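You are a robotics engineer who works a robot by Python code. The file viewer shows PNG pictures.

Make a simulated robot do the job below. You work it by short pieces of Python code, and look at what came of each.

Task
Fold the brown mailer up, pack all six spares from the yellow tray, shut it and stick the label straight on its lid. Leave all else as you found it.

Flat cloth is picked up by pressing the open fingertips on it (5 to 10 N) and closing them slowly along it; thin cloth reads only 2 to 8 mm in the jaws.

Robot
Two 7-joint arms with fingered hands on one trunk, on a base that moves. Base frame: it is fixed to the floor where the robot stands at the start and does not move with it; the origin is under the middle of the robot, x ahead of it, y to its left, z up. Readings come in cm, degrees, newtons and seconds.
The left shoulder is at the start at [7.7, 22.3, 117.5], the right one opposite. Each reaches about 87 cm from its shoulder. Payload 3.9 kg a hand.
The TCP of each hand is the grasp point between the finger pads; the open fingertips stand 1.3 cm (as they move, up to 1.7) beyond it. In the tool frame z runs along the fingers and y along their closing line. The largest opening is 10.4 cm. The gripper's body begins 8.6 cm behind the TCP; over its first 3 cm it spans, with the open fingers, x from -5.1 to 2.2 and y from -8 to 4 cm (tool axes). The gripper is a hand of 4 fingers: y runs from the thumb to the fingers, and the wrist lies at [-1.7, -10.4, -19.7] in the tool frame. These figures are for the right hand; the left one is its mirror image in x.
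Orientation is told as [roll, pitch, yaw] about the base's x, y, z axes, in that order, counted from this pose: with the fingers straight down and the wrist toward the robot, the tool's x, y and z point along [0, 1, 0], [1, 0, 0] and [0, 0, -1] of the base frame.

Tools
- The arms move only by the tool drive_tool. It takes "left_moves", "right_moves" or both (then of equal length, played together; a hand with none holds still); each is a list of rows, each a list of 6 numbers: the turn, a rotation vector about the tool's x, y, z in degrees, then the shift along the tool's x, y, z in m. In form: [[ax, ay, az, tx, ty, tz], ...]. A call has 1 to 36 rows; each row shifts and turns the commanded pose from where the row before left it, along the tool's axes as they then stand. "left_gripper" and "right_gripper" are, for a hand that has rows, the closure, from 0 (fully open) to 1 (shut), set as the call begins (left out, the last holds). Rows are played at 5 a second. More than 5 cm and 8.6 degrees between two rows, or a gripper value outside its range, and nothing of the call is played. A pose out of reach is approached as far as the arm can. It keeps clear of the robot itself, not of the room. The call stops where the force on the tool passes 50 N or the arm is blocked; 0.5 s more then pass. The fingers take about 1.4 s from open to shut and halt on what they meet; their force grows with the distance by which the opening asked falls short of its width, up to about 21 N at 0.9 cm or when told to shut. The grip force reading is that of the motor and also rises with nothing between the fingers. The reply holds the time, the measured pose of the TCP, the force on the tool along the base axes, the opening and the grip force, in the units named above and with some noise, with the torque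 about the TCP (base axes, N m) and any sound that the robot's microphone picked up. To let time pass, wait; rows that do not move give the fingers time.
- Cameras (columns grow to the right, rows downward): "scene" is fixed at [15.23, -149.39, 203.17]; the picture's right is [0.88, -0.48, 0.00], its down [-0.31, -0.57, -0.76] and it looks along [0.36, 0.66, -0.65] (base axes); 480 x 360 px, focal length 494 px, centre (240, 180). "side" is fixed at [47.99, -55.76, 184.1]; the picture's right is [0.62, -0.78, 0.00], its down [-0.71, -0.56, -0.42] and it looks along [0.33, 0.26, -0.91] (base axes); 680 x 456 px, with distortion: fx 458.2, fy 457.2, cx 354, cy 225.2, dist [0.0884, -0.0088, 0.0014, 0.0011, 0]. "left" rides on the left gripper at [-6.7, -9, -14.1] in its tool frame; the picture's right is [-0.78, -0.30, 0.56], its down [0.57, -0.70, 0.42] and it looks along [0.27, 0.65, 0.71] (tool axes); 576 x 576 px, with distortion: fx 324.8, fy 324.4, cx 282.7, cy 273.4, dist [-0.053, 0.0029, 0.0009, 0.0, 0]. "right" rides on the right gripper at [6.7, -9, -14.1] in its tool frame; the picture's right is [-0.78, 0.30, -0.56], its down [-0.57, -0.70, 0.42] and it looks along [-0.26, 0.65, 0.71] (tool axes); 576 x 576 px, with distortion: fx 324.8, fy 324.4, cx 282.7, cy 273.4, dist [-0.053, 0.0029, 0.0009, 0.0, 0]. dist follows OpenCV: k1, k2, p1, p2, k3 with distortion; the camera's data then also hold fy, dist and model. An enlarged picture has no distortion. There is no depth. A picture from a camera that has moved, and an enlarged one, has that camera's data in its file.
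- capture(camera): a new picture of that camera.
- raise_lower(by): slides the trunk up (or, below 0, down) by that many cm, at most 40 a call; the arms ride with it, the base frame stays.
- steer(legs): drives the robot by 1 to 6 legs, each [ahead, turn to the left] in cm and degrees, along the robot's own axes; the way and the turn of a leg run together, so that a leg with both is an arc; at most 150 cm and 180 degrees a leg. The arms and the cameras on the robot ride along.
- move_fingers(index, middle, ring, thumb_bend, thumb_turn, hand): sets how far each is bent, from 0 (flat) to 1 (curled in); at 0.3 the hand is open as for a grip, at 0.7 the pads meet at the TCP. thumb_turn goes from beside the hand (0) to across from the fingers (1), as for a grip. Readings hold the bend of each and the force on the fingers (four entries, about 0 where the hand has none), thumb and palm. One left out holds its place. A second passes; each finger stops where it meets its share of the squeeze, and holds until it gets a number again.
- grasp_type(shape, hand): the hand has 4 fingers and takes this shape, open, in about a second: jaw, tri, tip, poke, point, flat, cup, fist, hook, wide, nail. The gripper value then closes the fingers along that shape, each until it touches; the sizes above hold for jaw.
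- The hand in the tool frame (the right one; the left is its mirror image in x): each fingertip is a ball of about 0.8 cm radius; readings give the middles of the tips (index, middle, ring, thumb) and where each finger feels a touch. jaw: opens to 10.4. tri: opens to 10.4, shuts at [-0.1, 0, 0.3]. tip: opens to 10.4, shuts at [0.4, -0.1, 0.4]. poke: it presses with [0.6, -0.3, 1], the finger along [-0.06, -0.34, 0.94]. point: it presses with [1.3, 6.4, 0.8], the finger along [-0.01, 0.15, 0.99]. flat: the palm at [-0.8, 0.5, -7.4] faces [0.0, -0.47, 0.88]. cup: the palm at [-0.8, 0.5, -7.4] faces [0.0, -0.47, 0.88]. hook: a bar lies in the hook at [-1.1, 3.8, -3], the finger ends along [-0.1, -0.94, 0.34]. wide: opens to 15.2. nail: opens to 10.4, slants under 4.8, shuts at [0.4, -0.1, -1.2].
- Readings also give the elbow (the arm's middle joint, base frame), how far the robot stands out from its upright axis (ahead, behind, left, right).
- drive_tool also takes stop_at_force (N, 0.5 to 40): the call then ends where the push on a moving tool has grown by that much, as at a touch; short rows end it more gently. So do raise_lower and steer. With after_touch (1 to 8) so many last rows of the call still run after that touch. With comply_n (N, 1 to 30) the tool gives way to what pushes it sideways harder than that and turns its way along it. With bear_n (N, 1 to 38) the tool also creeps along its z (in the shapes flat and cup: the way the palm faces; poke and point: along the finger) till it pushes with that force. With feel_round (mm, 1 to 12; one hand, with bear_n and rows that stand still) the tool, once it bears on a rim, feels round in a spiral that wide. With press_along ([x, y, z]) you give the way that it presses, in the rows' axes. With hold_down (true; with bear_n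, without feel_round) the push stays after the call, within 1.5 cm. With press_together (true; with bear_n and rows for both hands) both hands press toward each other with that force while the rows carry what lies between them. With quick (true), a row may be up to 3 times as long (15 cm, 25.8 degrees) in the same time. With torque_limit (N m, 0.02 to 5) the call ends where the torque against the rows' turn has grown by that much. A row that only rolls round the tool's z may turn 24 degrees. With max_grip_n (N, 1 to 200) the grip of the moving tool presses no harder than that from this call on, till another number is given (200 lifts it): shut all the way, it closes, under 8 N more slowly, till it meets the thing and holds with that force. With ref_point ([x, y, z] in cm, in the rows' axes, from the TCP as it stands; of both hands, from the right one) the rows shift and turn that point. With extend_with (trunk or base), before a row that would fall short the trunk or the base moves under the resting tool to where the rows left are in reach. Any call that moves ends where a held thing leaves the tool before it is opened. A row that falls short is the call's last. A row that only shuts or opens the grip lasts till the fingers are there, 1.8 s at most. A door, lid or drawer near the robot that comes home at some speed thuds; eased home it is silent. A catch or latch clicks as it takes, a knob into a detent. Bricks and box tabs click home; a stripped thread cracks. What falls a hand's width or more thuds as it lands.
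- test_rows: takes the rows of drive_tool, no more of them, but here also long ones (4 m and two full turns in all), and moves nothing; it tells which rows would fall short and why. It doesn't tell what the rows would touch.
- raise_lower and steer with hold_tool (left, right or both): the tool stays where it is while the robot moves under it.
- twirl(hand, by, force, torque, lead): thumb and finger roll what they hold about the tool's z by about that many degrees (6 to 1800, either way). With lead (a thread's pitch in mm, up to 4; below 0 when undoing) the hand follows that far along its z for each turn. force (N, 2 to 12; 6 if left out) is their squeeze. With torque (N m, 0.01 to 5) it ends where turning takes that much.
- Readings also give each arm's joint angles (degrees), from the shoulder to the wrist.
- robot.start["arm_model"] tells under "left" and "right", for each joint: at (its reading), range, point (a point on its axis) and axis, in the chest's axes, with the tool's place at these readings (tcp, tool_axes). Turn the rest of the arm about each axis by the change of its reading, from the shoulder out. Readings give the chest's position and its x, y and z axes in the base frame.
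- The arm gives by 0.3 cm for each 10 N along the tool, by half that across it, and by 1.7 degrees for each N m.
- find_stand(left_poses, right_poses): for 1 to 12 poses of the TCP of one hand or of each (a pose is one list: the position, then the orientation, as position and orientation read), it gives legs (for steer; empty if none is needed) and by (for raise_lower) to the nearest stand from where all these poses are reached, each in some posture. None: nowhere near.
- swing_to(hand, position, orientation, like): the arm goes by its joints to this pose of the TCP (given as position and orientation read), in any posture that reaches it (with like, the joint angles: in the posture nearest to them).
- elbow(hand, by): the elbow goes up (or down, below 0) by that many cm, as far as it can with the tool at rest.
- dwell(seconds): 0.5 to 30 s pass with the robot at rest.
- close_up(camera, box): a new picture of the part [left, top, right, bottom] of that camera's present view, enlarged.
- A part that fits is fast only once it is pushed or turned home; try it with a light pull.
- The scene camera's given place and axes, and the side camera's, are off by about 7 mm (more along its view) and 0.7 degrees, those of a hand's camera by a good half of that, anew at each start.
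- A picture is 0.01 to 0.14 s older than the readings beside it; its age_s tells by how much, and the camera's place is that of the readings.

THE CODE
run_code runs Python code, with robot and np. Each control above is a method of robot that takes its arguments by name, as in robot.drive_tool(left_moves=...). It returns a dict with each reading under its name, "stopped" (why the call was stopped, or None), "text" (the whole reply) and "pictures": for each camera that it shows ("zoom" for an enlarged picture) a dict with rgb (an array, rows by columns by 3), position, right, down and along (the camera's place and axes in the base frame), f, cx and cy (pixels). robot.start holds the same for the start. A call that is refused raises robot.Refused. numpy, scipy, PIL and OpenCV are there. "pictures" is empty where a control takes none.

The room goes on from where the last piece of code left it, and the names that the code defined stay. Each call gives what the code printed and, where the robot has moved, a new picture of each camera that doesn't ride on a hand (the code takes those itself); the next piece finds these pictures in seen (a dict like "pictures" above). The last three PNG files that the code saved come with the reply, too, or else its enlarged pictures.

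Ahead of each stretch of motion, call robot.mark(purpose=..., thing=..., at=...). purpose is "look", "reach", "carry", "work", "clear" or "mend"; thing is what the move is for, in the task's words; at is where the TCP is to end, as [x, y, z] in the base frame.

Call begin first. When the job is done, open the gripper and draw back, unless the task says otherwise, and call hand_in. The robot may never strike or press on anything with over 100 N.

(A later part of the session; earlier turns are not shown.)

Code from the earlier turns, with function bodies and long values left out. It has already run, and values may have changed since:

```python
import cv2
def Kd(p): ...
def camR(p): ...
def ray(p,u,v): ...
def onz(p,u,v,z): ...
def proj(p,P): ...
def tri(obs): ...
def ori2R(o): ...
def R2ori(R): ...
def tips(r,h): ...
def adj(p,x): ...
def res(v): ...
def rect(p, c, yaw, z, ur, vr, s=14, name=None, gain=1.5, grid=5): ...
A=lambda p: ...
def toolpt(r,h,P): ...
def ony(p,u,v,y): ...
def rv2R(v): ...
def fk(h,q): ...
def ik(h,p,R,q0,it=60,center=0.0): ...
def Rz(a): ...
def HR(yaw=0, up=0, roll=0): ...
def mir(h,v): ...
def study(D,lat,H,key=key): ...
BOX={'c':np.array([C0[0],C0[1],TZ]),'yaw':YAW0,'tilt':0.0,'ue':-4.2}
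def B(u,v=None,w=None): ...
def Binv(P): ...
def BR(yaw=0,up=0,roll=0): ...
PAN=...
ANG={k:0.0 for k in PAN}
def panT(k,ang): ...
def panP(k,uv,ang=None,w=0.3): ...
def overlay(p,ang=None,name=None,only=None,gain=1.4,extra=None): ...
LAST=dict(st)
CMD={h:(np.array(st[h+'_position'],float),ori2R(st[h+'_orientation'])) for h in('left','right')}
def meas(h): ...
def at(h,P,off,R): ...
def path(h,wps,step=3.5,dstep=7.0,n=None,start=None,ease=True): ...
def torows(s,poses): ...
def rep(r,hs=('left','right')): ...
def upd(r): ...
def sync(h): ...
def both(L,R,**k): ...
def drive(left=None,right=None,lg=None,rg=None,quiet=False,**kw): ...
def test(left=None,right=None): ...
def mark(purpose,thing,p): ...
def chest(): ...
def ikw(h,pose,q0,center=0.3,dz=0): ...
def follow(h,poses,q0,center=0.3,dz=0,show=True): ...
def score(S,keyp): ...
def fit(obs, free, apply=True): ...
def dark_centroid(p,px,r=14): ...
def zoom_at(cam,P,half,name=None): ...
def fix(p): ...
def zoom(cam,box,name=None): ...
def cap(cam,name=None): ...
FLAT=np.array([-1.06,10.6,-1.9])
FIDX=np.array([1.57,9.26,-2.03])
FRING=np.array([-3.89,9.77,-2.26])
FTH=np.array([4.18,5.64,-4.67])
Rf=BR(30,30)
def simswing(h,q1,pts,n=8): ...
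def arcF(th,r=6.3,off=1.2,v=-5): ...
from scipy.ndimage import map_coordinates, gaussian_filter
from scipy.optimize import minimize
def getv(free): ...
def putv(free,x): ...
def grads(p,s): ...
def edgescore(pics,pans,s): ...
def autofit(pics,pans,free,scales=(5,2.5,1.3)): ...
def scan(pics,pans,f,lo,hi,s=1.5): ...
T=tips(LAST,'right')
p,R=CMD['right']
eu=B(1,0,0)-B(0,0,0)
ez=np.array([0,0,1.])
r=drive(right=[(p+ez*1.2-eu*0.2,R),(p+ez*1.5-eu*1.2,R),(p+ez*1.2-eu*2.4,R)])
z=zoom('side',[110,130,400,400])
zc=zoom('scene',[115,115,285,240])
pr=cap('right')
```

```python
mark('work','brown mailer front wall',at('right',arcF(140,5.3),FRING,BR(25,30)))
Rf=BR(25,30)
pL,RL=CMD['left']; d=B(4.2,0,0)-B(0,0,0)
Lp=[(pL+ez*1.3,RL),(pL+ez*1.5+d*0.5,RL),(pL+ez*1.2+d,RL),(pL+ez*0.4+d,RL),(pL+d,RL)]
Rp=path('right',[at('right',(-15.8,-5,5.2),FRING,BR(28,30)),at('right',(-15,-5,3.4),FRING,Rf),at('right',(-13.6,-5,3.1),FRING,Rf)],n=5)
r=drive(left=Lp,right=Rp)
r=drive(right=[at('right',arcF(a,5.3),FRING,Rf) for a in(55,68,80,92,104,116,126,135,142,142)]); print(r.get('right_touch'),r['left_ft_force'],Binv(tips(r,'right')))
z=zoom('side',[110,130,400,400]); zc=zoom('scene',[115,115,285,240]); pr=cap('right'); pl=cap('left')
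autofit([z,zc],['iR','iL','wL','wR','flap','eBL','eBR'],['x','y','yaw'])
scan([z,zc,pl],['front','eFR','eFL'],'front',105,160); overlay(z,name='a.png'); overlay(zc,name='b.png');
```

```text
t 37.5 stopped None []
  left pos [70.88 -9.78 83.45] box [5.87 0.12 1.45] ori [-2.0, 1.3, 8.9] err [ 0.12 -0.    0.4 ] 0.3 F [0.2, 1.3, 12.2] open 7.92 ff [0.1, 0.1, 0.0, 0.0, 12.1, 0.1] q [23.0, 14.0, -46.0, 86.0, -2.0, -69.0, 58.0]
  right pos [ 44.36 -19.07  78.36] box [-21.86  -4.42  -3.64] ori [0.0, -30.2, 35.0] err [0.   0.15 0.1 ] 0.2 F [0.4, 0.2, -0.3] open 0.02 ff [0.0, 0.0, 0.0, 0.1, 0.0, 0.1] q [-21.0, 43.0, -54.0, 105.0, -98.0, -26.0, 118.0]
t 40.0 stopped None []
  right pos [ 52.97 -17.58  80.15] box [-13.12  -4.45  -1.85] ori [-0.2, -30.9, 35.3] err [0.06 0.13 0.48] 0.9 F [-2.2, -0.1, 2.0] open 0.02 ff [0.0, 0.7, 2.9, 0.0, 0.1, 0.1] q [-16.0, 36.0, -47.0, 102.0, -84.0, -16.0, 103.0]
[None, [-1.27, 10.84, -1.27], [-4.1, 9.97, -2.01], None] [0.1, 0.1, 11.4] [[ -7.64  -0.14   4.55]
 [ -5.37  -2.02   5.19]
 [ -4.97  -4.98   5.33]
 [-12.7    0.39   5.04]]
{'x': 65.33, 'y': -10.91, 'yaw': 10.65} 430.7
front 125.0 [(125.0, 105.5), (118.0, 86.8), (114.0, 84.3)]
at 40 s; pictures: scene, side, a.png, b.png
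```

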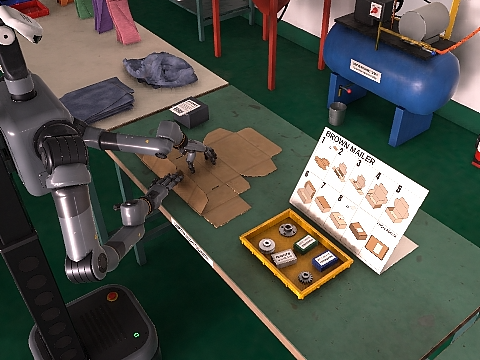

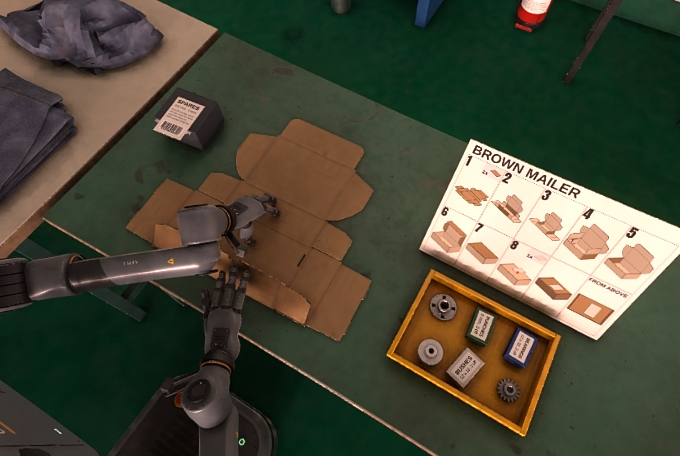

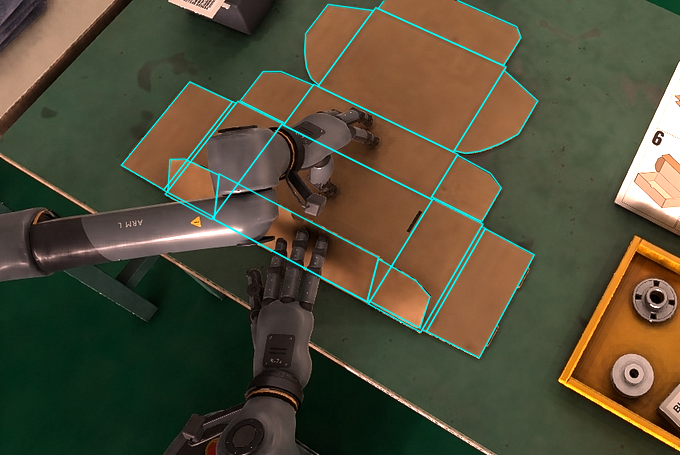

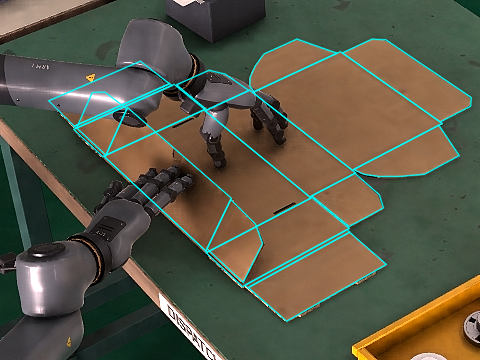

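```python
r=drive(right=[at('right',arcF(a,5.3),FRING,Rf) for a in(150,157,160,160)]); print(r.get('right_touch'),r['left_ft_force'],Binv(tips(r,'right')))
z=zoom('side',[110,130,400,400]); zc=zoom('scene',[115,115,285,240]); pl=cap('left')
scan([z,zc,pl],['front','eFR','eFL'],'front',120,170); overlay(z,name='a.png')
r=drive(right=[at('right',arcF(a,5.3),FRING,Rf) for a in(148,130,112,96,84,76,76)]); print(r.get('right_touch'),Binv(tips(r,'right')))
z=zoom('side',[110,130,400,400]); zc=zoom('scene',[115,115,285,240]); pr=cap('right')
scan([z,zc,pr],['front','eFR','eFL'],'front',55,120); overlay(z,name='b.png'); overlay(zc,name='c.png');
```

```text
t 41.3 stopped None []
  right pos [ 54.24 -17.47  79.16] box [-12.11  -4.4   -2.84] ori [-0.7, -31.8, 35.4] err [-0.06  0.07  0.76] 1.9 F [-5.6, -1.7, 6.1] open 0.02 ff [0.0, 1.9, 6.9, 0.0, 0.1, 0.0] q [-13.0, 35.0, -47.0, 98.0, -90.0, -16.0, 111.0]
[None, [-1.23, 10.67, -1.47], [-4.04, 9.95, -2.26], None] [1.3, 0.6, 10.2] [[ -6.56  -0.04   3.81]
 [ -4.37  -1.99   4.57]
 [ -4.03  -5.03   4.66]
 [-11.74   0.44   4.06]]
front 133.0 [(133.0, 97.1), (138.0, 93.8), (130.0, 91.8)]
t 43.8 stopped None []
  right pos [ 47.5  -18.78  80.37] box [-18.98  -4.44  -1.63] ori [0.0, -30.3, 35.0] err [0.09 0.06 0.06] 0.3 F [-0.7, 0.1, 0.1] open 0.02 ff [0.0, 0.0, 0.8, 0.0, 0.0, 0.0] q [-22.0, 40.0, -49.0, 107.0, -92.0, -20.0, 110.0]
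[None, None, [-4.43, 10.45, -2.32], None] [[-13.28  -0.2    4.79]
 [-11.04  -2.06   5.34]
 [-10.73  -4.97   5.26]
 [-18.41   0.4    5.25]]
front 73.0 [(73.0, 181.4), (61.0, 176.4), (68.0, 146.7)]
at 44 s; pictures: scene, side, a.png, b.png, c.png
```

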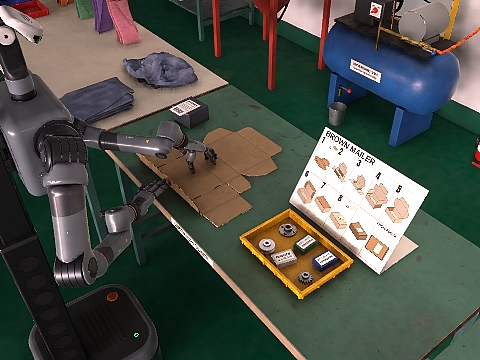

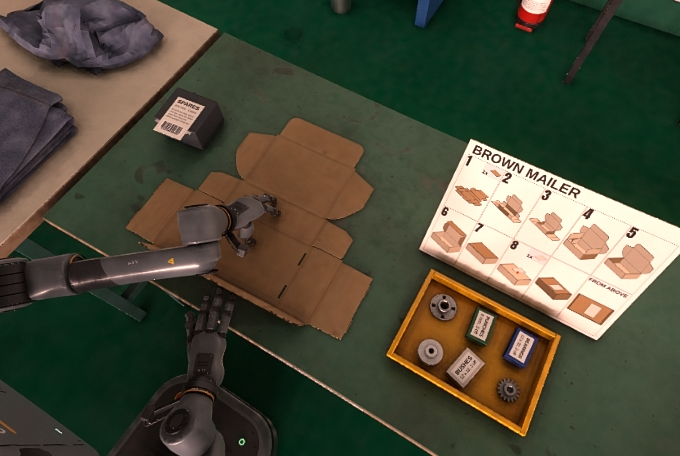

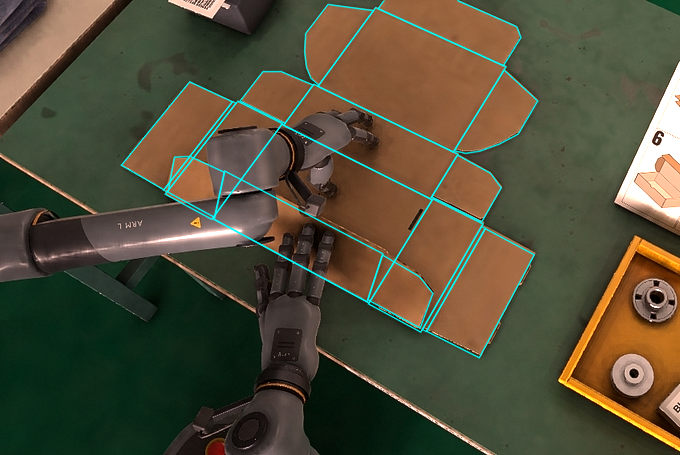

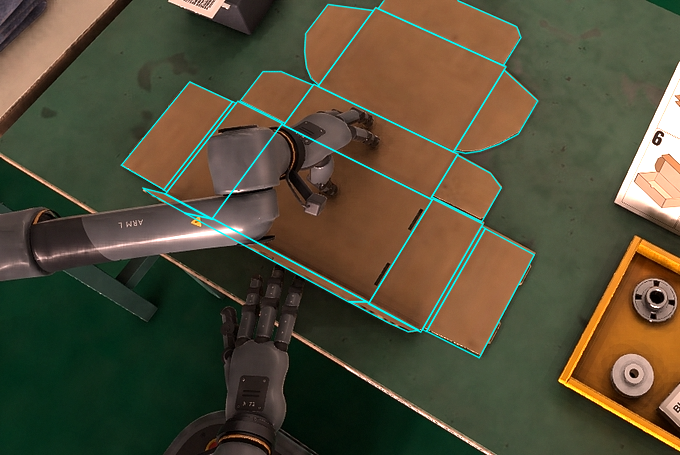

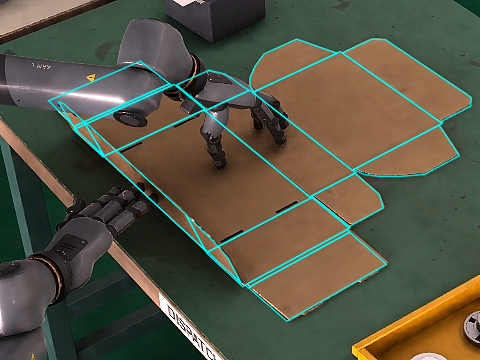

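```python
for s in(1,4,8):
    r=upd(robot.dwell(seconds=s)); print(r['t'],r['right_ft_force'],r['right_finger forces'],r['left_ft_force'])
```

```text
44.8 [-0.9, -0.5, -1.5] [0.0, 0.0, 0.6, 0.0, 0.1, 0.0] [0.8, 0.3, 11.6]
48.8 [-0.4, -0.2, -0.1] [0.1, 0.1, 0.0, 0.0, 0.0, 0.1] [-0.5, 0.3, 11.0]
56.8 [-0.5, 0.4, -0.1] [0.1, 0.1, 0.0, 0.0, 0.1, 0.0] [0.8, 0.4, 10.9]
at 57 s; pictures: scene, side
```

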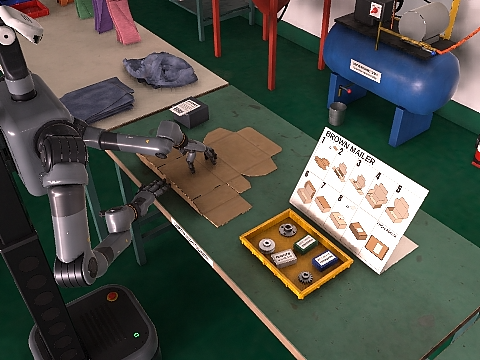

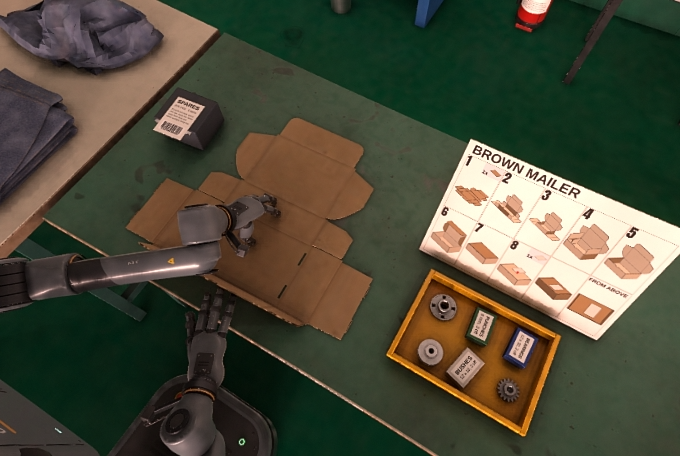

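```python
print(Binv(tips(LAST,'right')),LAST.get('right_touch'))
z=zoom('side',[110,130,400,400]); zc=zoom('scene',[115,115,285,240]); pr=cap('right')
scan([z,zc,pr],['front','eFR','eFL'],'front',55,120)
scan([pr],['front','eFR','eFL'],'front',55,120)
ze=zoom_at('side',B(-9,-16,4),40); overlay(ze,name='a.png')
T=tips(LAST,'right'); za=zoom_at('side',T[2],32,'b.png')
zf=zoom_at('scene',B(-9,-16,4),30); overlay(zf,name='c.png');
```

```text
[[-13.24  -0.21   4.77]
 [-10.99  -2.06   5.31]
 [-10.83  -4.97   4.78]
 [-18.37   0.38   5.23]] [None, None, [-4.47, 10.35, -2.2], None]
front 72.0 [(72.0, 179.6), (61.0, 176.3), (83.0, 125.3)]
front 68.0 [(68.0, 41.9), (66.0, 41.7), (105.0, 34.7)]
at 57 s; pictures: a.png, b.png, c.png
```

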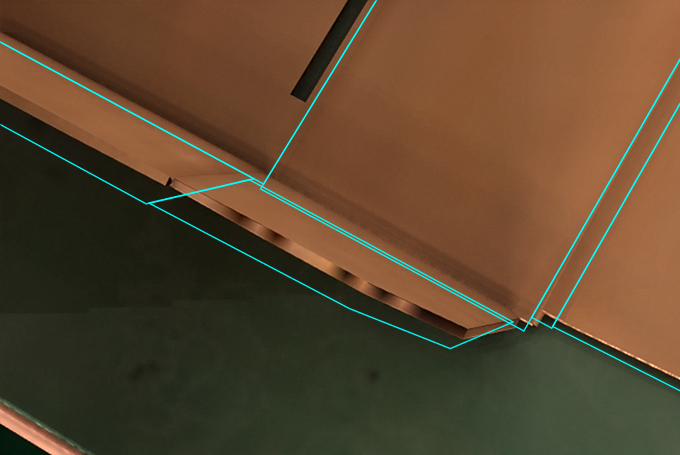

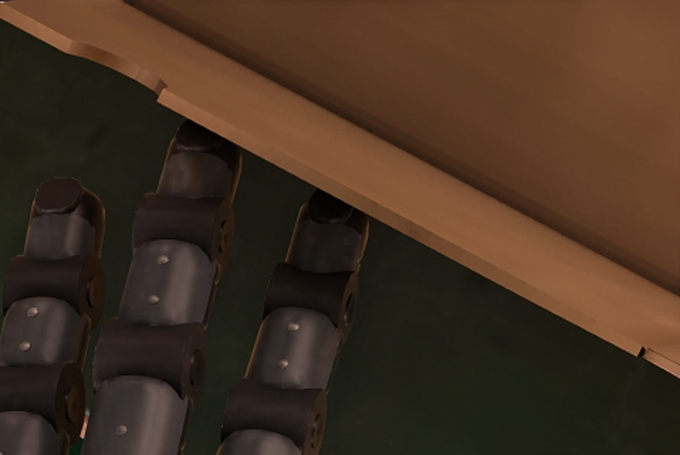

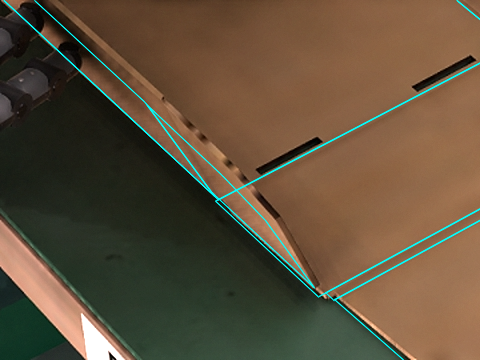

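```python
mark('work','brown mailer front wall',at('right',arcF(152,5.3),FRING,Rf))
r=drive(right=[at('right',arcF(a,5.3),FRING,Rf) for a in(86,100,115,130,142,150,152)]); print(r['right_finger forces'],Binv(tips(r,'right'))[1:3])
for s in(1,3,6):
    r=upd(robot.dwell(seconds=s)); print(r['t'],r['right_ft_force'],r['right_torque'],r['right_finger forces'],Binv(tips(r,'right'))[1:3].tolist())
ze=zoom_at('side',B(-6,-16,4),40); scan([ze],['front','eFR'],'front',120,150); overlay(ze,name='a.png');
```

```text
t 58.7 stopped None []
  right pos [ 53.77 -17.58  79.29] box [-12.59  -4.42  -2.71] ori [-0.2, -30.9, 35.4] err [-0.08  0.04  0.28] 1.0 F [-4.2, -1.2, 1.9] open 0.02 ff [0.0, 4.2, 0.1, 0.0, 0.1, 0.0] q [-15.0, 34.0, -46.0, 99.0, -86.0, -15.0, 106.0]
[0.0, 4.2, 0.1, 0.0, 0.1, 0.0] [[-4.72 -2.03  4.56]
 [-4.64 -4.98  4.96]]
59.7 [-6.0, -2.2, 3.1] [0.15, -0.59, -0.05] [0.0, 0.7, 5.0, 0.0, 0.0, 0.0] [[-4.709278046046847, -2.0861147120524715, 4.54241752596272], [-4.491025450337147, -4.982809444686757, 4.572838413437766]]
62.7 [-4.0, -2.3, 4.7] [0.14, -0.59, -0.07] [0.0, 0.0, 5.6, 0.0, 0.0, 0.0] [[-4.63465736760634, -1.9732668234436854, 4.863676736052441], [-4.4648696612392955, -5.0131651536690915, 4.706227453235983]]
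68.7 [-2.7, -0.5, 5.0] [0.09, -0.58, 0.0] [0.0, 0.1, 5.1, 0.0, 0.0, 0.0] [[-4.6862497542114765, -2.034811948770613, 4.725180385184516], [-4.496572724250988, -5.020267384898421, 4.734038330786434]]
front 139.0 [(139.0, 19.5), (146.0, 13.0), (133.0, 8.6)]
at 69 s; pictures: scene, side, a.png
```

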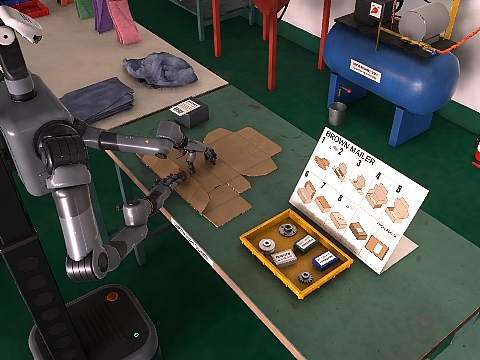

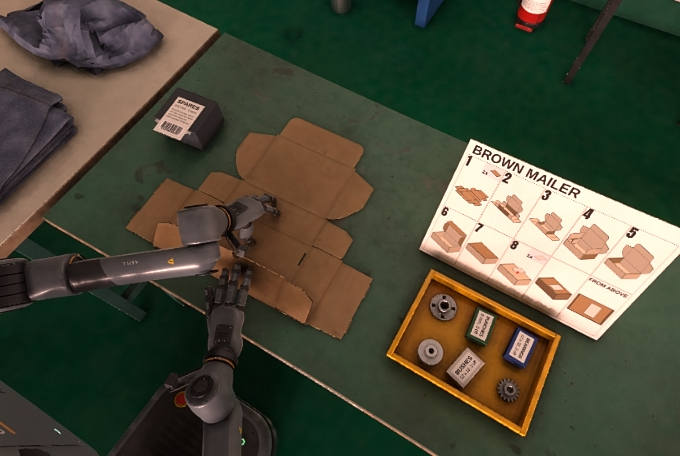

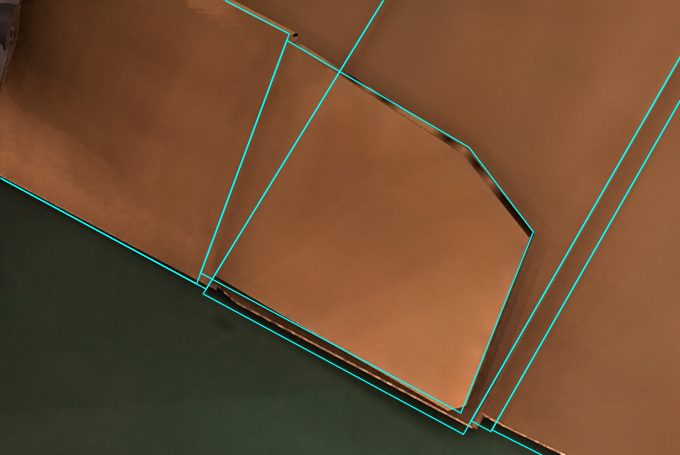

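```python
r=drive(right=[at('right',arcF(a,5.3),FRING,Rf) for a in(142,125,108,97)]); print(r['right_finger forces'],Binv(tips(r,'right'))[1:3])
ze=zoom_at('side',B(-9,-16,4),40); scan([ze],['front','eFR'],'front',60,120)
r=drive(right=[at('right',arcF(a,5.3),FRING,Rf) for a in(85,72)]+[at('right',(-12.5,-5,5),FRING,Rf)]); print(r['right_finger forces'],Binv(tips(r,'right'))[1:3])
ze=zoom_at('side',B(-9,-16,4),40); zf=zoom_at('scene',B(-9,-16,4),30)
z=zoom('side',[110,130,400,400]); zc=zoom('scene',[115,115,285,240])
autofit([z,zc],['iR','iL','wL','wR','flap','eBL','eBR'],['x','y','yaw'])
scan([ze,zf],['front','eFR'],'front',60,120); overlay(ze,name='a.png'); overlay(zf,name='b.png');
```

```text
t 69.9 stopped None []
  right pos [ 49.2  -18.25  81.05] box [-17.21  -4.24  -0.95] ori [-0.1, -30.1, 35.0] err [-0.07  0.24  0.19] 0.1 F [0.5, -0.6, 0.0] open 0.02 ff [0.0, 0.0, 0.6, 0.0, 0.1, 0.0] q [-22.0, 37.0, -47.0, 107.0, -86.0, -17.0, 102.0]
[0.0, 0.0, 0.6, 0.0, 0.1, 0.0] [[-9.3  -1.8   5.93]
 [-9.08 -4.77  5.27]]
front 82.0 [(82.0, 37.4), (93.0, 25.1), (91.0, 21.3)]
t 71.0 stopped None []
  right pos [ 45.49 -19.03  80.14] box [-21.    -4.32  -1.86] ori [0.0, -30.1, 35.0] err [-0.24  0.12 -0.02] 0.1 F [-0.3, 0.3, 1.4] open 0.02 ff [0.1, 0.0, 0.0, 0.0, 0.0, 0.1] q [-24.0, 41.0, -50.0, 108.0, -95.0, -21.0, 112.0]
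[0.1, 0.0, 0.0, 0.0, 0.0, 0.1] [[-13.09  -1.89   5.01]
 [-12.85  -4.82   4.92]]
{'x': 65.59, 'y': -10.89, 'yaw': 11.04} 431.4
front 60.0 [(78.0, 34.9), (81.0, 32.1), (65.0, 16.3)]
at 71 s; pictures: scene, side, a.png, b.png
```

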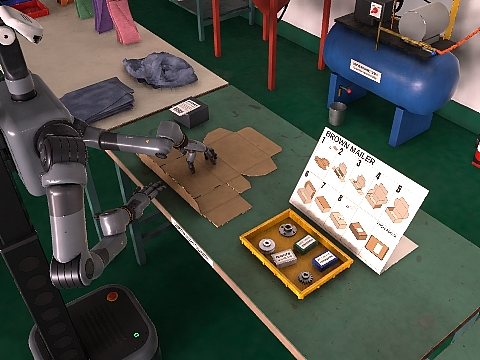

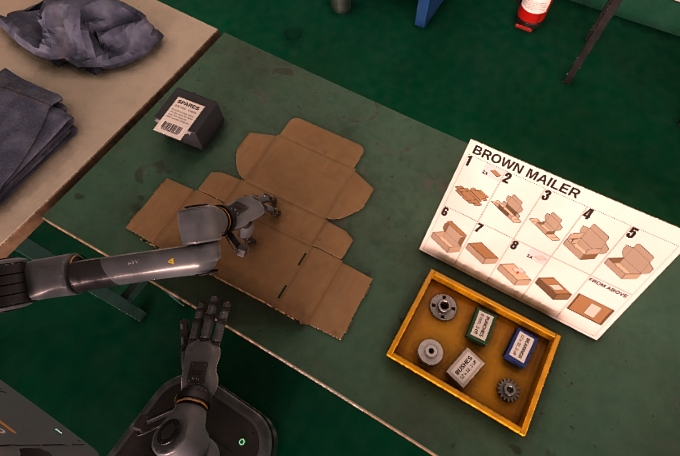

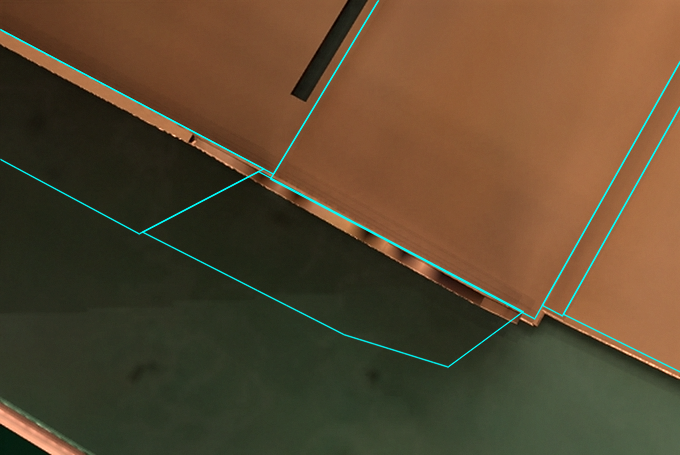

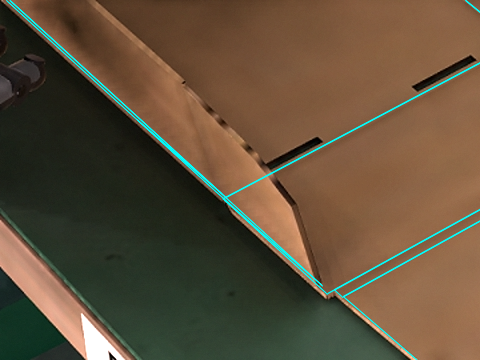

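```python
fit([(ze,'front',(-16.2,-12.4),(195,136)),(zf,'front',(-16.2,-12.4),(187,80)),(zf,'eFR',(-14.4,-20.4),(299,203))],['front'])
EDGE_P=np.array([64.39,-10.94,82])+Rz(8.74)@np.array([-15.0,0,0]); EDGE_N=Rz(8.7)@np.array([1.,0,0])
def ue(v=0): return float((EDGE_P-B(0,v,0))@EDGE_N/(EDGE_N@(B(1,0,0)-B(0,0,0))))
print('ue',ue(-25),ue(0),ue(25))
Bc=BOX['c'].copy()
# resync left command: it was 0.4 below my note while pressing
pL,RL=CMD['left']
Rw=[at('right',(-18,-12,8),FRING,BR(32,27)),at('right',(-17,-24,13),FRING,BR(45,20)),at('right',(-4,-28,13),FRING,BR(60,15)),at('right',(9,-27,8),FRING,BR(70,15))]
PR=path('right',Rw); test(right=PR)
mark('reach','brown mailer lid',Rw[-1])
r=drive(right=PR,left=[(pL+ez*1.0,RL),(pL+ez*1.7,RL)])
r=upd(robot.move_fingers(index=0.38,middle=0.38,ring=0.38,thumb_bend=0.56,hand='left')); sync('left'); print(r['left_fingertips'],Binv(tips(r,'left')))
```

```text
{'front': 80.07} res [-6. -4. -5. -3. -2. -4.]
ue -17.227433669826365 -16.206944375253265 -15.186455080680167
right hand would fall short: row 8, 9, 10, 11, 12, 13, 14, 15, 16, 17, 18 (row 8: joint 3, 7 at its end (1 is at the shoulder); short by 2.8 cm and 3.0 degrees; another posture of the arm reaches the last pose; with extend_with the robot looks for a place from which the rows are in reach)
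right fingertips at the last pose, as now bent (base frame): [[74.1, -35.4, 89.5], [77.0, -34.5, 89.9], [79.6, -35.9, 90.0], [70.9, -39.0, 91.3]]
t 75.3 stopped None ['right hand out of reach, approached as far as the arm can: row 8 (row 8: joint 3, 7 at its end (1 is at the shoulder); short by 2.8 cm and 3.0 degrees)']
  left pos [70.8  -9.72 84.39] box [5.34 0.15 2.39] ori [-1.7, 0.9, 9.0] err [ 0.04  0.06 -0.36] 0.7 F [-0.4, -0.5, 0.7] open 7.79 ff [0.0, 0.0, 0.1, 0.1, 0.0, 0.0] q [23.0, 14.0, -46.0, 88.0, -3.0, -71.0, 57.0]
  right pos [ 44.01 -39.31  88.51] box [-26.62 -23.76   6.51] ori [-0.5, -21.9, 52.0] err [-30.36   4.5    3.22] 30.0 F [-0.3, 0.6, -0.2] open 0.02 ff [0.0, 0.0, 0.0, 0.0, 0.0, 0.0] q [73.0, 103.0, -144.0, 124.0, -118.0, -36.0, 172.0]
[[-1.1, 4.85, 0.39], [1.08, 5.4, 0.44], [3.43, 4.97, -0.11], [-0.29, -2.63, 0.33]] [[10.15 -1.12  1.95]
 [10.78  1.03  1.82]
 [10.44  3.41  2.31]
 [ 2.71 -0.05  2.1 ]]
at 77 s; pictures: scene, side
```

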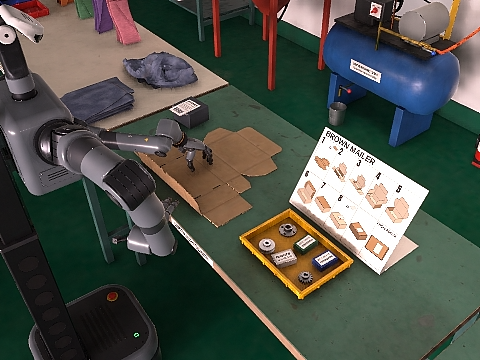

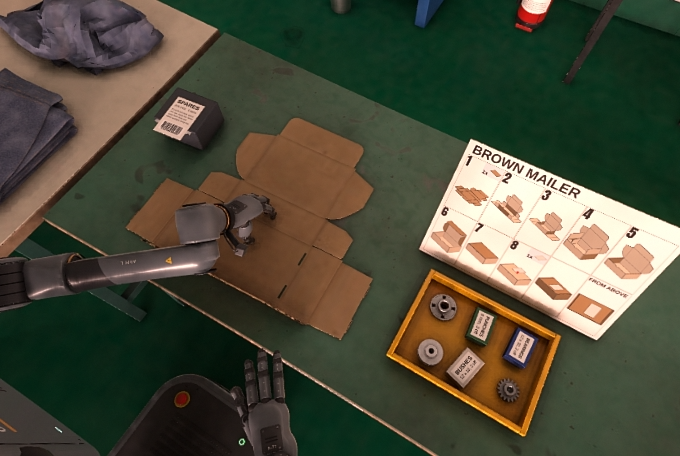

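```python
sync('right')
_drive=drive
def drive(left=None,right=None,check=True,**kw):
    if check:
        P={h:list(p) for h,p in(('left',left),('right',right)) if p is not None}; n=max(len(p) for p in P.values())
        a={h+'_moves':torows(CMD[h],(p+[p[-1]]*(n-len(p)))[:36]) for h,p in P.items()}
        t=robot.test_rows(**a)['text']
        if 'every row is in reach' not in t: raise RuntimeError(t[:500])
    r=_drive(left=left,right=right,**kw)
    if 'out of reach' in r['text']:
        for h,p in(('left',left),('right',right)):
            if p is not None: sync(h)
    return r
def seg(a,b,ra,rb=None,n=5):
    rb=rb or ra; return [np.r_[np.array(a)+(np.array(b)-np.array(a))*s,ra+(rb-ra)*s] for s in np.linspace(0,1,n)]
def body():
    S=[]
    for x,y in((0.7,0),(-1.1,0.3),(-2.9,0)): S+=seg((x,2.2+y,-8.5),(x*0.8-0.3,-3,-11.5),1.6,2.2)
    S+=seg((-1.7,-5.6,-13.3),(-1.7,-10.4,-19.7),3.9,5.3,4)+seg((6.7,-9.3,-14.5),(6.7,-10.2,-15.5),2.0,2.0,2)
    return S
def handS(h,tp,flat=False):
    tp=np.array(tp,float)*([-1,1,1] if h=='left' else 1); S=body()
    for t,m,L in zip(tp[:3],((1.25,3.0,-7.9),(-1.1,3.2,-8.1),(-3.45,2.9,-7.9)),(8.85,9.6,9.0)):
        m=np.array(m); d=t-m; c=np.linalg.norm(d); hh=np.sqrt(max(L*L-c*c,0))/2*0.8; nrm=np.array([0,d[2],-d[1]])/c; pip=m+d*0.52+nrm*hh
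        S+=seg(m,pip,1.05,1.0)+seg(pip,t,1.0,0.85)
    b=np.array([1.2,-2.8,-8.2] if flat else [0.3,-2.8,-8.2]); t=tp[3]; mid=b+(t-b)*0.53+(np.array([1.2,-0.3,0]) if flat else np.array([0,-0.5,0]))
    S+=seg(b,mid,1.7,1.3)+seg(mid,t,1.2,0.85)
    S=np.array(S)
    if h=='left': S[:,0]*=-1
    return S
def clear(pose,S,pans=None,ang=None,signed=None):
    P=Binv(pose[0]+S[:,:3]@pose[1].T); out={}
    for k in(pans or PAN):
        R,t=panT(k,ang or ANG); Q=(P-t)@R; poly=(np.array(PAN[k][3])*100).astype(np.float32)
        d2=np.array([max(0,-cv2.pointPolygonTest(poly,(float(q[0]*100),float(q[1]*100)),True))/100 for q in Q])
        dz=Q[:,2]-0.15
        if signed: dz=np.clip(dz*signed,None,None); d=np.where(dz>0,np.hypot(d2,dz),np.where(d2>0,np.hypot(d2,dz*(d2>S[:,3])),dz))-S[:,3]-0.15
        else: d=np.hypot(d2,dz)-S[:,3]-0.15
        i=d.argmin(); out[k]=(round(float(d[i]),2),int(i))
    return out
SF=handS('right',[FIDX,FLAT,FRING,FTH],True)
print(len(SF),'body 0-20, idx 21-30, mid 31-40, ring 41-50, thumb 51-60')
def backpose(th,r,v,R):
    t=np.radians(th); ang=dict(ANG); ang['back']=th
    for off in np.arange(7,0,-0.05):
        pose=at('right',(8.35+r*np.cos(t)+off*np.sin(t),v,0.3+r*np.sin(t)-off*np.cos(t)),FIDX,R)
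        c=clear(pose,SF,['back','lid','wR','eBR'],ang,signed=-1); k=min(c,key=lambda k:c[k][0])
        if c[k][0]<=0: return pose,(k,c[k][1],round(off,2))
BOX['c']=B(-10.7,0,0); BOX['yaw']=9.3
plan=[(25,14,-9,BR(80,25)),(45,13.5,-7.5,BR(82,28)),(65,13,-7.5,BR(85,25)),(85,11,-7.5,BR(88,15)),(105,8,-7.5,BR(90,5)),(120,6.3,-7.5,BR(90,0)),(135,6,-7.5,BR(90,0))]
PB=[]
for a in plan:
    pose,c=backpose(*a); PB.append(pose); print(a[:3],c,'idx',Binv(pose[0]+pose[1]@FIDX),'wrist',Binv(pose[0]+pose[1]@[-1.7,-10.4,-19.7]))
W0=[at('right',(20,-24,7),FIDX,BR(75,15)),at('right',(20.5,-20,1.3),FIDX,BR(78,18)),at('right',(20.5,-13,1.3),FIDX,BR(78,18))]
BOX['c']=Bc; BOX['yaw']=11.04
for q0 in([50,55,-77,74,111,-34,-49],[40,60,-70,70,-40,50,90],[60,50,-100,60,0,55,80]):
    print(q0); follow('right',W0+PB,q0,center=0.15)
```

```text
61 body 0-20, idx 21-30, mid 31-40, ring 41-50, thumb 51-60
(25, 14, -9) ('wR', 0, np.float64(4.8)) idx [23.07 -9.    1.87] wrist [ 21.9  -34.47   9.57]
(45, 13.5, -7.5) ('wR', 55, np.float64(4.2)) idx [20.87 -7.5   6.88] wrist [ 20.53 -33.36  13.25]
(65, 13, -7.5) ('wR', 55, np.float64(4.7)) idx [18.1 -7.5 10.1] wrist [ 19.16 -32.97  17.8 ]
(85, 11, -7.5) ('wR', 55, np.float64(4.45)) idx [13.74 -7.5  10.87] wrist [ 16.19 -31.16  22.85]
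(105, 8, -7.5) ('lid', 60, np.float64(3.05)) idx [ 9.23 -7.5   8.82] wrist [ 12.5  -28.63  24.71]
(120, 6.3, -7.5) ('lid', 60, np.float64(2.05)) idx [ 6.98 -7.5   6.78] wrist [ 10.25 -27.16  24.45]
(135, 6, -7.5) ('back', 30, np.float64(1.15)) idx [ 4.92 -7.5   5.36] wrist [  8.19 -27.16  23.03]
[50, 55, -77, 74, 111, -34, -49]
[ 51.  44. -51.  34. 129. -73. -99.] err 0.0 margin 32
[  51.   26.  -13.   15.   91.  -80. -109.] err 2.5 margin 13
[  52.   21.  -15.   17.   91.  -75. -106.] err 0.5 margin 15
[  52.   17.  -10.   17.   91.  -75. -107.] err 3.6 margin 15
[  54.   17.   -7.   17.   91.  -80. -106.] err 0.6 margin 15
[  65.   17.   -8.    2.   90.  -86. -111.] err 1.4 margin 0
[  87.   -9.  129.   57.  -54.  -97. -131.] err 0.0 margin 14
[  93.  -18.  132.   72.  -60.  -93. -137.] err 0.0 margin 5
[  95.  -23.  133.   78.  -62.  -89. -139.] err 0.0 margin 0
[  96.  -23.  138.   81.  -63.  -87. -143.] err 0.0 margin 0
[40, 60, -70, 70, -40, 50, 90]
[  55.   42. -108.   19.    7.   74.   56.] err 0.0 margin 17
[  58.   32. -147.   22.   49.   73.   45.] err 2.6 margin 0
[  62.   28. -147.   27.   50.   67.   45.] err 0.9 margin 0
[  62.   24. -147.   27.   56.   68.   43.] err 3.8 margin 0
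[  64.   25. -147.   27.   56.   73.   44.] err 1.0 margin 0
[  68.   40. -123.   47.   25.   63.   47.] err 0.0 margin 24
[  76.   52. -123.   69.   11.   50.   52.] err 0.0 margin 24
[  80.   58. -123.   81.   -5.   40.   62.] err 0.0 margin 24
[  80.   60. -123.   86.  -14.   35.   69.] err 0.0 margin 24
[  78.   61. -123.   89.  -14.   32.   68.] err 0.0 margin 24
[60, 50, -100, 60, 0, 55, 80]
[  57.   43. -116.   22.   14.   73.   54.] err 0.0 margin 20
[  59.   32. -147.   22.   49.   73.   45.] err 2.7 margin 0
[  62.   28. -147.   27.   50.   67.   45.] err 0.8 margin 0
[  62.   24. -147.   27.   56.   68.   43.] err 3.7 margin 0
[  64.   25. -147.   27.   56.   73.   44.] err 1.0 margin 0
[  68.   40. -123.   47.   25.   63.   47.] err 0.0 margin 24
[  76.   52. -123.   69.   11.   50.   52.] err 0.0 margin 24
[  80.   58. -123.   81.   -5.   40.   62.] err 0.0 margin 24
[  80.   60. -123.   86.  -14.   35.   69.] err 0.0 margin 24
[  78.   61. -123.   89.  -14.   32.   68.] err 0.0 margin 24
at 77 s; pictures: none, as the robot has not moved
```

```python
BOX['c']=B(-10.7,0,0); BOX['yaw']=9.3
W0=[at('right',(15,-24,11),FIDX,BR(52,12)),at('right',(17.5,-19,1.4),FIDX,BR(56,15)),at('right',(21,-13,1.3),FIDX,BR(58,18)),at('right',(21.5,-10,5),FIDX,BR(62,25)),at('right',(19,-8,9),FIDX,BR(70,27))]+PB[2:]
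BOX['c']=Bc; BOX['yaw']=11.04
o=follow('right',W0,[40,60,-70,70,-30,50,80],center=0.15)
def simswing(h,q1,S,n=9):
    q0=np.array(LAST[h+'_joint angles']); c,Rc=chest()
    for s in np.linspace(0,1,n):
        p,R,P,_=fk(h,q0+(q1-q0)*s); pose=(c+Rc@p,Rc@R); Q=Binv(pose[0]+S[:,:3]@pose[1].T); cl=clear(pose,S); k=min(cl,key=lambda k:cl[k][0])
        print('tcp',Binv(pose[0]),'tip',Q[40],'low %.1f'%(Q[:,2]-S[:,3]).min(),k,cl[k],'elbow',Binv(c+Rc@P[3]))
for q0 in([40,60,-70,70,-30,50,80],[60,70,-110,70,0,50,80]):
    q1,e,m=ikw('right',W0[0],q0,center=0.05); print(q1.round(0),e,m); simswing('right',q1,SF)
```

```text
[ 29.  79. -64.  85. -27.  32.  85.] err 0.0 margin 59
[ 30.  56. -65.  62. -26.  36.  72.] err 0.0 margin 60
[ 35.  46. -67.  53. -25.  37.  71.] err 0.0 margin 51
[ 36.  42. -64.  51. -23.  42.  66.] err 0.0 margin 49
[ 38.  46. -65.  56. -24.  48.  68.] err 0.0 margin 54
[ 50.  37. -73.  35. -25.  68.  63.] err 0.0 margin 33
[ 50.  51. -75.  60. -36.  59.  75.] err 0.0 margin 56
[ 53.  59. -80.  74. -45.  52.  85.] err 0.0 margin 63
[ 54.  61. -84.  80. -51.  47.  90.] err 0.0 margin 63
[ 52.  63. -84.  83. -52.  45.  90.] err 0.0 margin 61
[ 29.  79. -64.  85. -27.  32.  85.] 4.487343111106534e-06 59.13424110633365
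tcp [-26.57 -23.9    6.44] tip [-19.   -18.7   12.16] low 10.9 eFR (8.94, 50) elbow [-43.96 -49.02  52.14]
tcp [-22.35 -27.94   3.62] tip [-14.62 -21.85   8.12] low 6.7 eFR (4.61, 40) elbow [-42.49 -49.09  51.21]
tcp [-18.48 -31.06   1.78] tip [-10.55 -24.46   5.05] low 3.6 eFR (3.24, 40) elbow [-41.2  -49.12  50.04]
tcp [-15.   -33.09   0.74] tip [ -6.93 -26.23   2.94] low 1.5 iR (1.78, 30) elbow [-40.13 -49.09  48.66]
tcp [-11.89 -33.99   0.39] tip [ -3.76 -27.     1.86] low 0.5 iR (0.24, 30) elbow [-39.32 -49.02  47.1 ]
tcp [ -9.03 -33.93   0.74] tip [ -0.97 -26.81   1.94] low 0.8 iR (0.48, 30) elbow [-38.78 -48.9   45.42]
tcp [ -6.29 -33.23   1.89] tip [  1.61 -25.98   3.4 ] low 2.4 iR (2.09, 30) elbow [-38.54 -48.74  43.64]
tcp [ -3.53 -32.4    3.97] tip [  4.09 -25.12   6.45] low 5.5 iR (5.22, 30) elbow [-38.6  -48.54  41.82]
tcp [ -0.75 -32.09   7.09] tip [  6.45 -25.1   11.15] low 10.1 iR (9.85, 30) elbow [-38.98 -48.3   39.99]
[ 53.  83. -98.  91.   4.  26.  63.] 2.6350346405945046e-05 49.37777971675777
tcp [-26.57 -23.9    6.44] tip [-19.   -18.7   12.16] low 10.9 eFR (8.94, 50) elbow [-43.96 -49.02  52.14]
tcp [-22.54 -28.25   3.9 ] tip [-14.53 -22.47   8.32] low 6.9 eFR (4.79, 40) elbow [-42.71 -49.04  51.58]
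tcp [-19.3  -31.88   2.17] tip [-10.88 -25.79   5.2 ] low 3.8 eFR (4.59, 40) elbow [-41.51 -49.03  50.91]
tcp [-16.59 -34.42   1.15] tip [ -7.93 -28.18   2.92] low 1.6 iR (1.78, 40) elbow [-40.39 -48.97  50.16]
tcp [-14.09 -35.7    0.78] tip [ -5.41 -29.3    1.67] low 0.5 iR (0.23, 30) elbow [-39.33 -48.87  49.31]
tcp [-11.48 -35.77   1.08] tip [ -2.97 -29.11   1.66] low 0.7 iR (0.39, 30) elbow [-38.36 -48.72  48.39]
tcp [ -8.47 -34.87   2.13] tip [ -0.26 -27.89   3.14] low 2.3 iR (1.99, 40) elbow [-37.47 -48.54  47.4 ]
tcp [ -4.9  -33.44   4.09] tip [  2.9  -26.27   6.3 ] low 5.5 iR (5.15, 40) elbow [-36.68 -48.33  46.35]
tcp [ -0.75 -32.09   7.09] tip [  6.45 -25.1   11.15] low 10.1 iR (9.85, 30) elbow [-35.98 -48.08  45.25]
at 77 s; pictures: none, as the robot has not moved
```

```python
BOX['c']=B(-10.7,0,0); BOX['yaw']=9.3
pre=at('right',(15,-25,19),FIDX,BR(50,12)); Rwait=at('right',(15.5,-24,8),FIDX,BR(54,13))
BOX['c']=Bc; BOX['yaw']=11.04
q1,e,m=ikw('right',pre,[35,80,-70,90,-25,30,80],center=0.05); print(q1.round(0),e,m); simswing('right',q1,SF)
c_,Rc_=chest(); q0=np.array(LAST['right_joint angles']); low=99
for s in np.linspace(0,1,25):
    p,R,_,_=fk('right',q0+(q1-q0)*s); low=min(low,((c_+Rc_@p+SF[:,:3]@(Rc_@R).T)[:,2]-SF[:,3]-82).min())
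print('low',low)
if low>3:
    mark('reach','brown mailer lid',Rwait)
    r=upd(robot.swing_to(hand='right',position=pre[0].tolist(),orientation=R2ori(pre[1]).tolist(),like=q1.tolist())); CMD['right']=pre; rep(r)
    test(right=path('right',[Rwait]+W0[1:],step=6,dstep=12))
    print(LAST['left_fingertips'],Binv(tips(LAST,'left')))
```

```text
[ 37.  91. -69.  95. -23.  32.  90.] 3.026433905266437e-05 48.89733926160042
tcp [-26.57 -23.9    6.44] tip [-19.   -18.7   12.16] low 10.9 eFR (8.94, 50) elbow [-43.96 -49.02  52.14]
tcp [-22.18 -27.81   4.47] tip [-14.28 -22.05   9.1 ] low 7.7 eFR (4.77, 40) elbow [-43.15 -49.07  51.64]
tcp [-18.36 -31.07   3.45] tip [-10.1  -25.04   6.98] low 5.5 eFR (3.69, 30) elbow [-42.43 -49.12  51.05]
tcp [-15.05 -33.42   3.26] tip [ -6.5  -27.29   5.81] low 4.4 iR (4.22, 30) elbow [-41.8  -49.15  50.4 ]
tcp [-12.1  -34.75   3.83] tip [ -3.41 -28.57   5.68] low 4.4 iR (4.06, 30) elbow [-41.28 -49.18  49.69]
tcp [ -9.35 -35.09   5.19] tip [ -0.68 -28.8    6.72] low 5.6 iR (5.27, 30) elbow [-40.87 -49.2   48.93]
tcp [ -6.62 -34.65   7.41] tip [  1.85 -28.16   9.18] low 8.2 iR (7.87, 30) elbow [-40.59 -49.22  48.13]
tcp [ -3.84 -33.78  10.67] tip [  4.24 -27.08  13.28] low 12.3 eFR (11.96, 60) elbow [-40.44 -49.23  47.31]
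tcp [ -1.04 -32.93  15.09] tip [  6.39 -26.2   19.15] low 18.1 eFR (17.0, 60) elbow [-40.42 -49.25  46.48]
low 4.23895249399952
t 79.4 stopped None []
  left pos [70.82 -9.72 84.41] box [5.36 0.15 2.41] ori [-1.7, 0.9, 9.0] err [ 0.01 -0.01  0.03] 0.0 F [0.6, 0.5, -0.5] open 6.2 ff [0.0, 0.0, 0.0, 0.0, 0.0, 0.0] q [23.0, 14.0, -46.0, 89.0, -2.0, -71.0, 57.0]
  right pos [ 71.01 -43.42  97.04] box [ -0.91 -32.96  15.04] ori [-0.2, -12.0, 59.1] err [ 0.14 -0.   -0.05] 0.3 F [-0.1, 0.6, -0.3] open 0.02 ff [0.1, 0.0, 0.0, 0.1, 0.0, 0.0] q [39.0, 92.0, -70.0, 96.0, -23.0, 32.0, 90.0]
every row is in reach
right fingertips at the last pose, as now bent (base frame): [[61.1, -19.6, 87.3], [63.6, -17.9, 87.2], [66.5, -18.3, 87.6], [59.1, -23.6, 90.0]]
[[-1.1, 4.85, 0.39], [1.1, 5.0, 0.41], [3.43, 4.97, -0.11], [-0.29, -2.63, 0.33]] [[10.16 -1.13  1.98]
 [10.39  1.06  1.89]
 [10.45  3.4   2.34]
 [ 2.71 -0.06  2.13]]
at 79 s; pictures: scene, side
```

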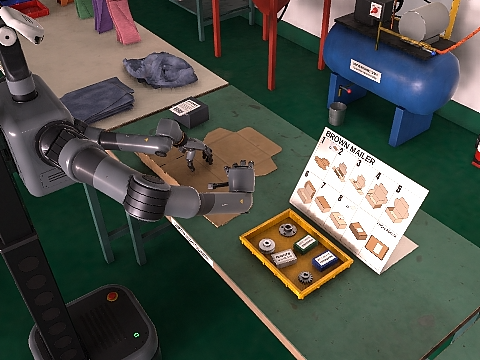

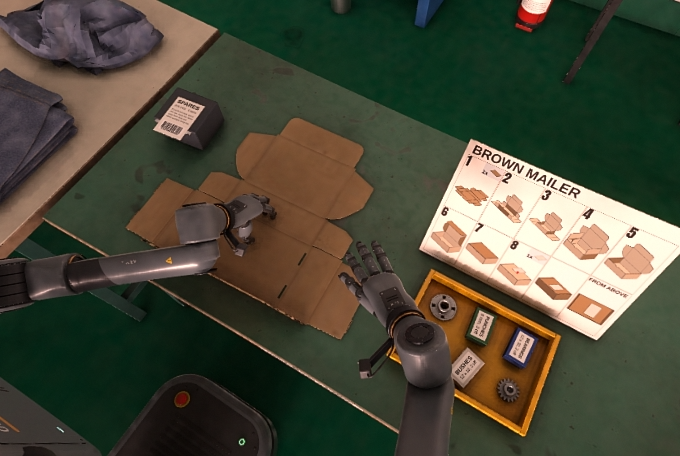

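```python
RL=HR(9.3,0,0)
mark('work','brown mailer',B(-15,-1.5,2.3))
PL=path('left',[(B(-3.5,-1.6,2.4),RL)],step=3)
PL+=path('left',[(B(-15.0,-1.4,2.3),RL)],step=1.4,start=PL[-1])
PR=path('right',[Rwait],n=len(PL))
r=drive(left=PL,right=PR)
BOX['c']=B(-10.3,0,0); BOX['yaw']=9.5
z=zoom('side',[90,130,380,400]); zc=zoom('scene',[100,115,270,240]); pl=cap('left'); pr=cap('right')
autofit([z,zc,pr],['iR','iL','wL','wR','flap','eBL','eBR','sR','sL'],['x','y','yaw'],scales=(9,5,2.5,1.3)); overlay(z,name='a.png'); overlay(pl,name='b.png',gain=1); overlay(pr,name='c.png')
print('ue',ue(-25),ue(0),ue(25),Binv(tips(r,'left')))
```

```text
t 82.9 stopped None []
  left pos [ 51.14 -15.06  84.38] box [-14.98  -1.32   2.38] ori [-0.3, -0.1, 9.0] err [0.   0.08 0.08] 0.4 F [-0.3, 0.0, 0.1] open 6.97 ff [0.0, 0.1, 0.1, 0.1, 0.5, 0.1] q [0.0, 19.0, -64.0, 114.0, -26.0, -83.0, 68.0]
  right pos [ 71.84 -42.52  85.81] box [  0.08 -32.24   3.81] ori [-0.1, -13.0, 63.4] err [ 0.02 -0.04 -0.13] 0.1 F [0.0, 0.5, 0.7] open 0.02 ff [0.1, 0.1, 0.0, 0.0, 0.0, 0.0] q [32.0, 74.0, -70.0, 78.0, -20.0, 34.0, 75.0]
{'x': 55.57, 'y': -12.8, 'yaw': 8.96} 661.7
ue -6.115797600617623 -6.000509865942042 -5.885222131266459 [[ 0.12 -2.64  2.  ]
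 [ 0.27 -0.44  1.97]
 [ 0.24  1.89  2.48]
 [-8.19 -1.8   2.17]]
at 83 s; pictures: scene, side, a.png, b.png, c.png
```

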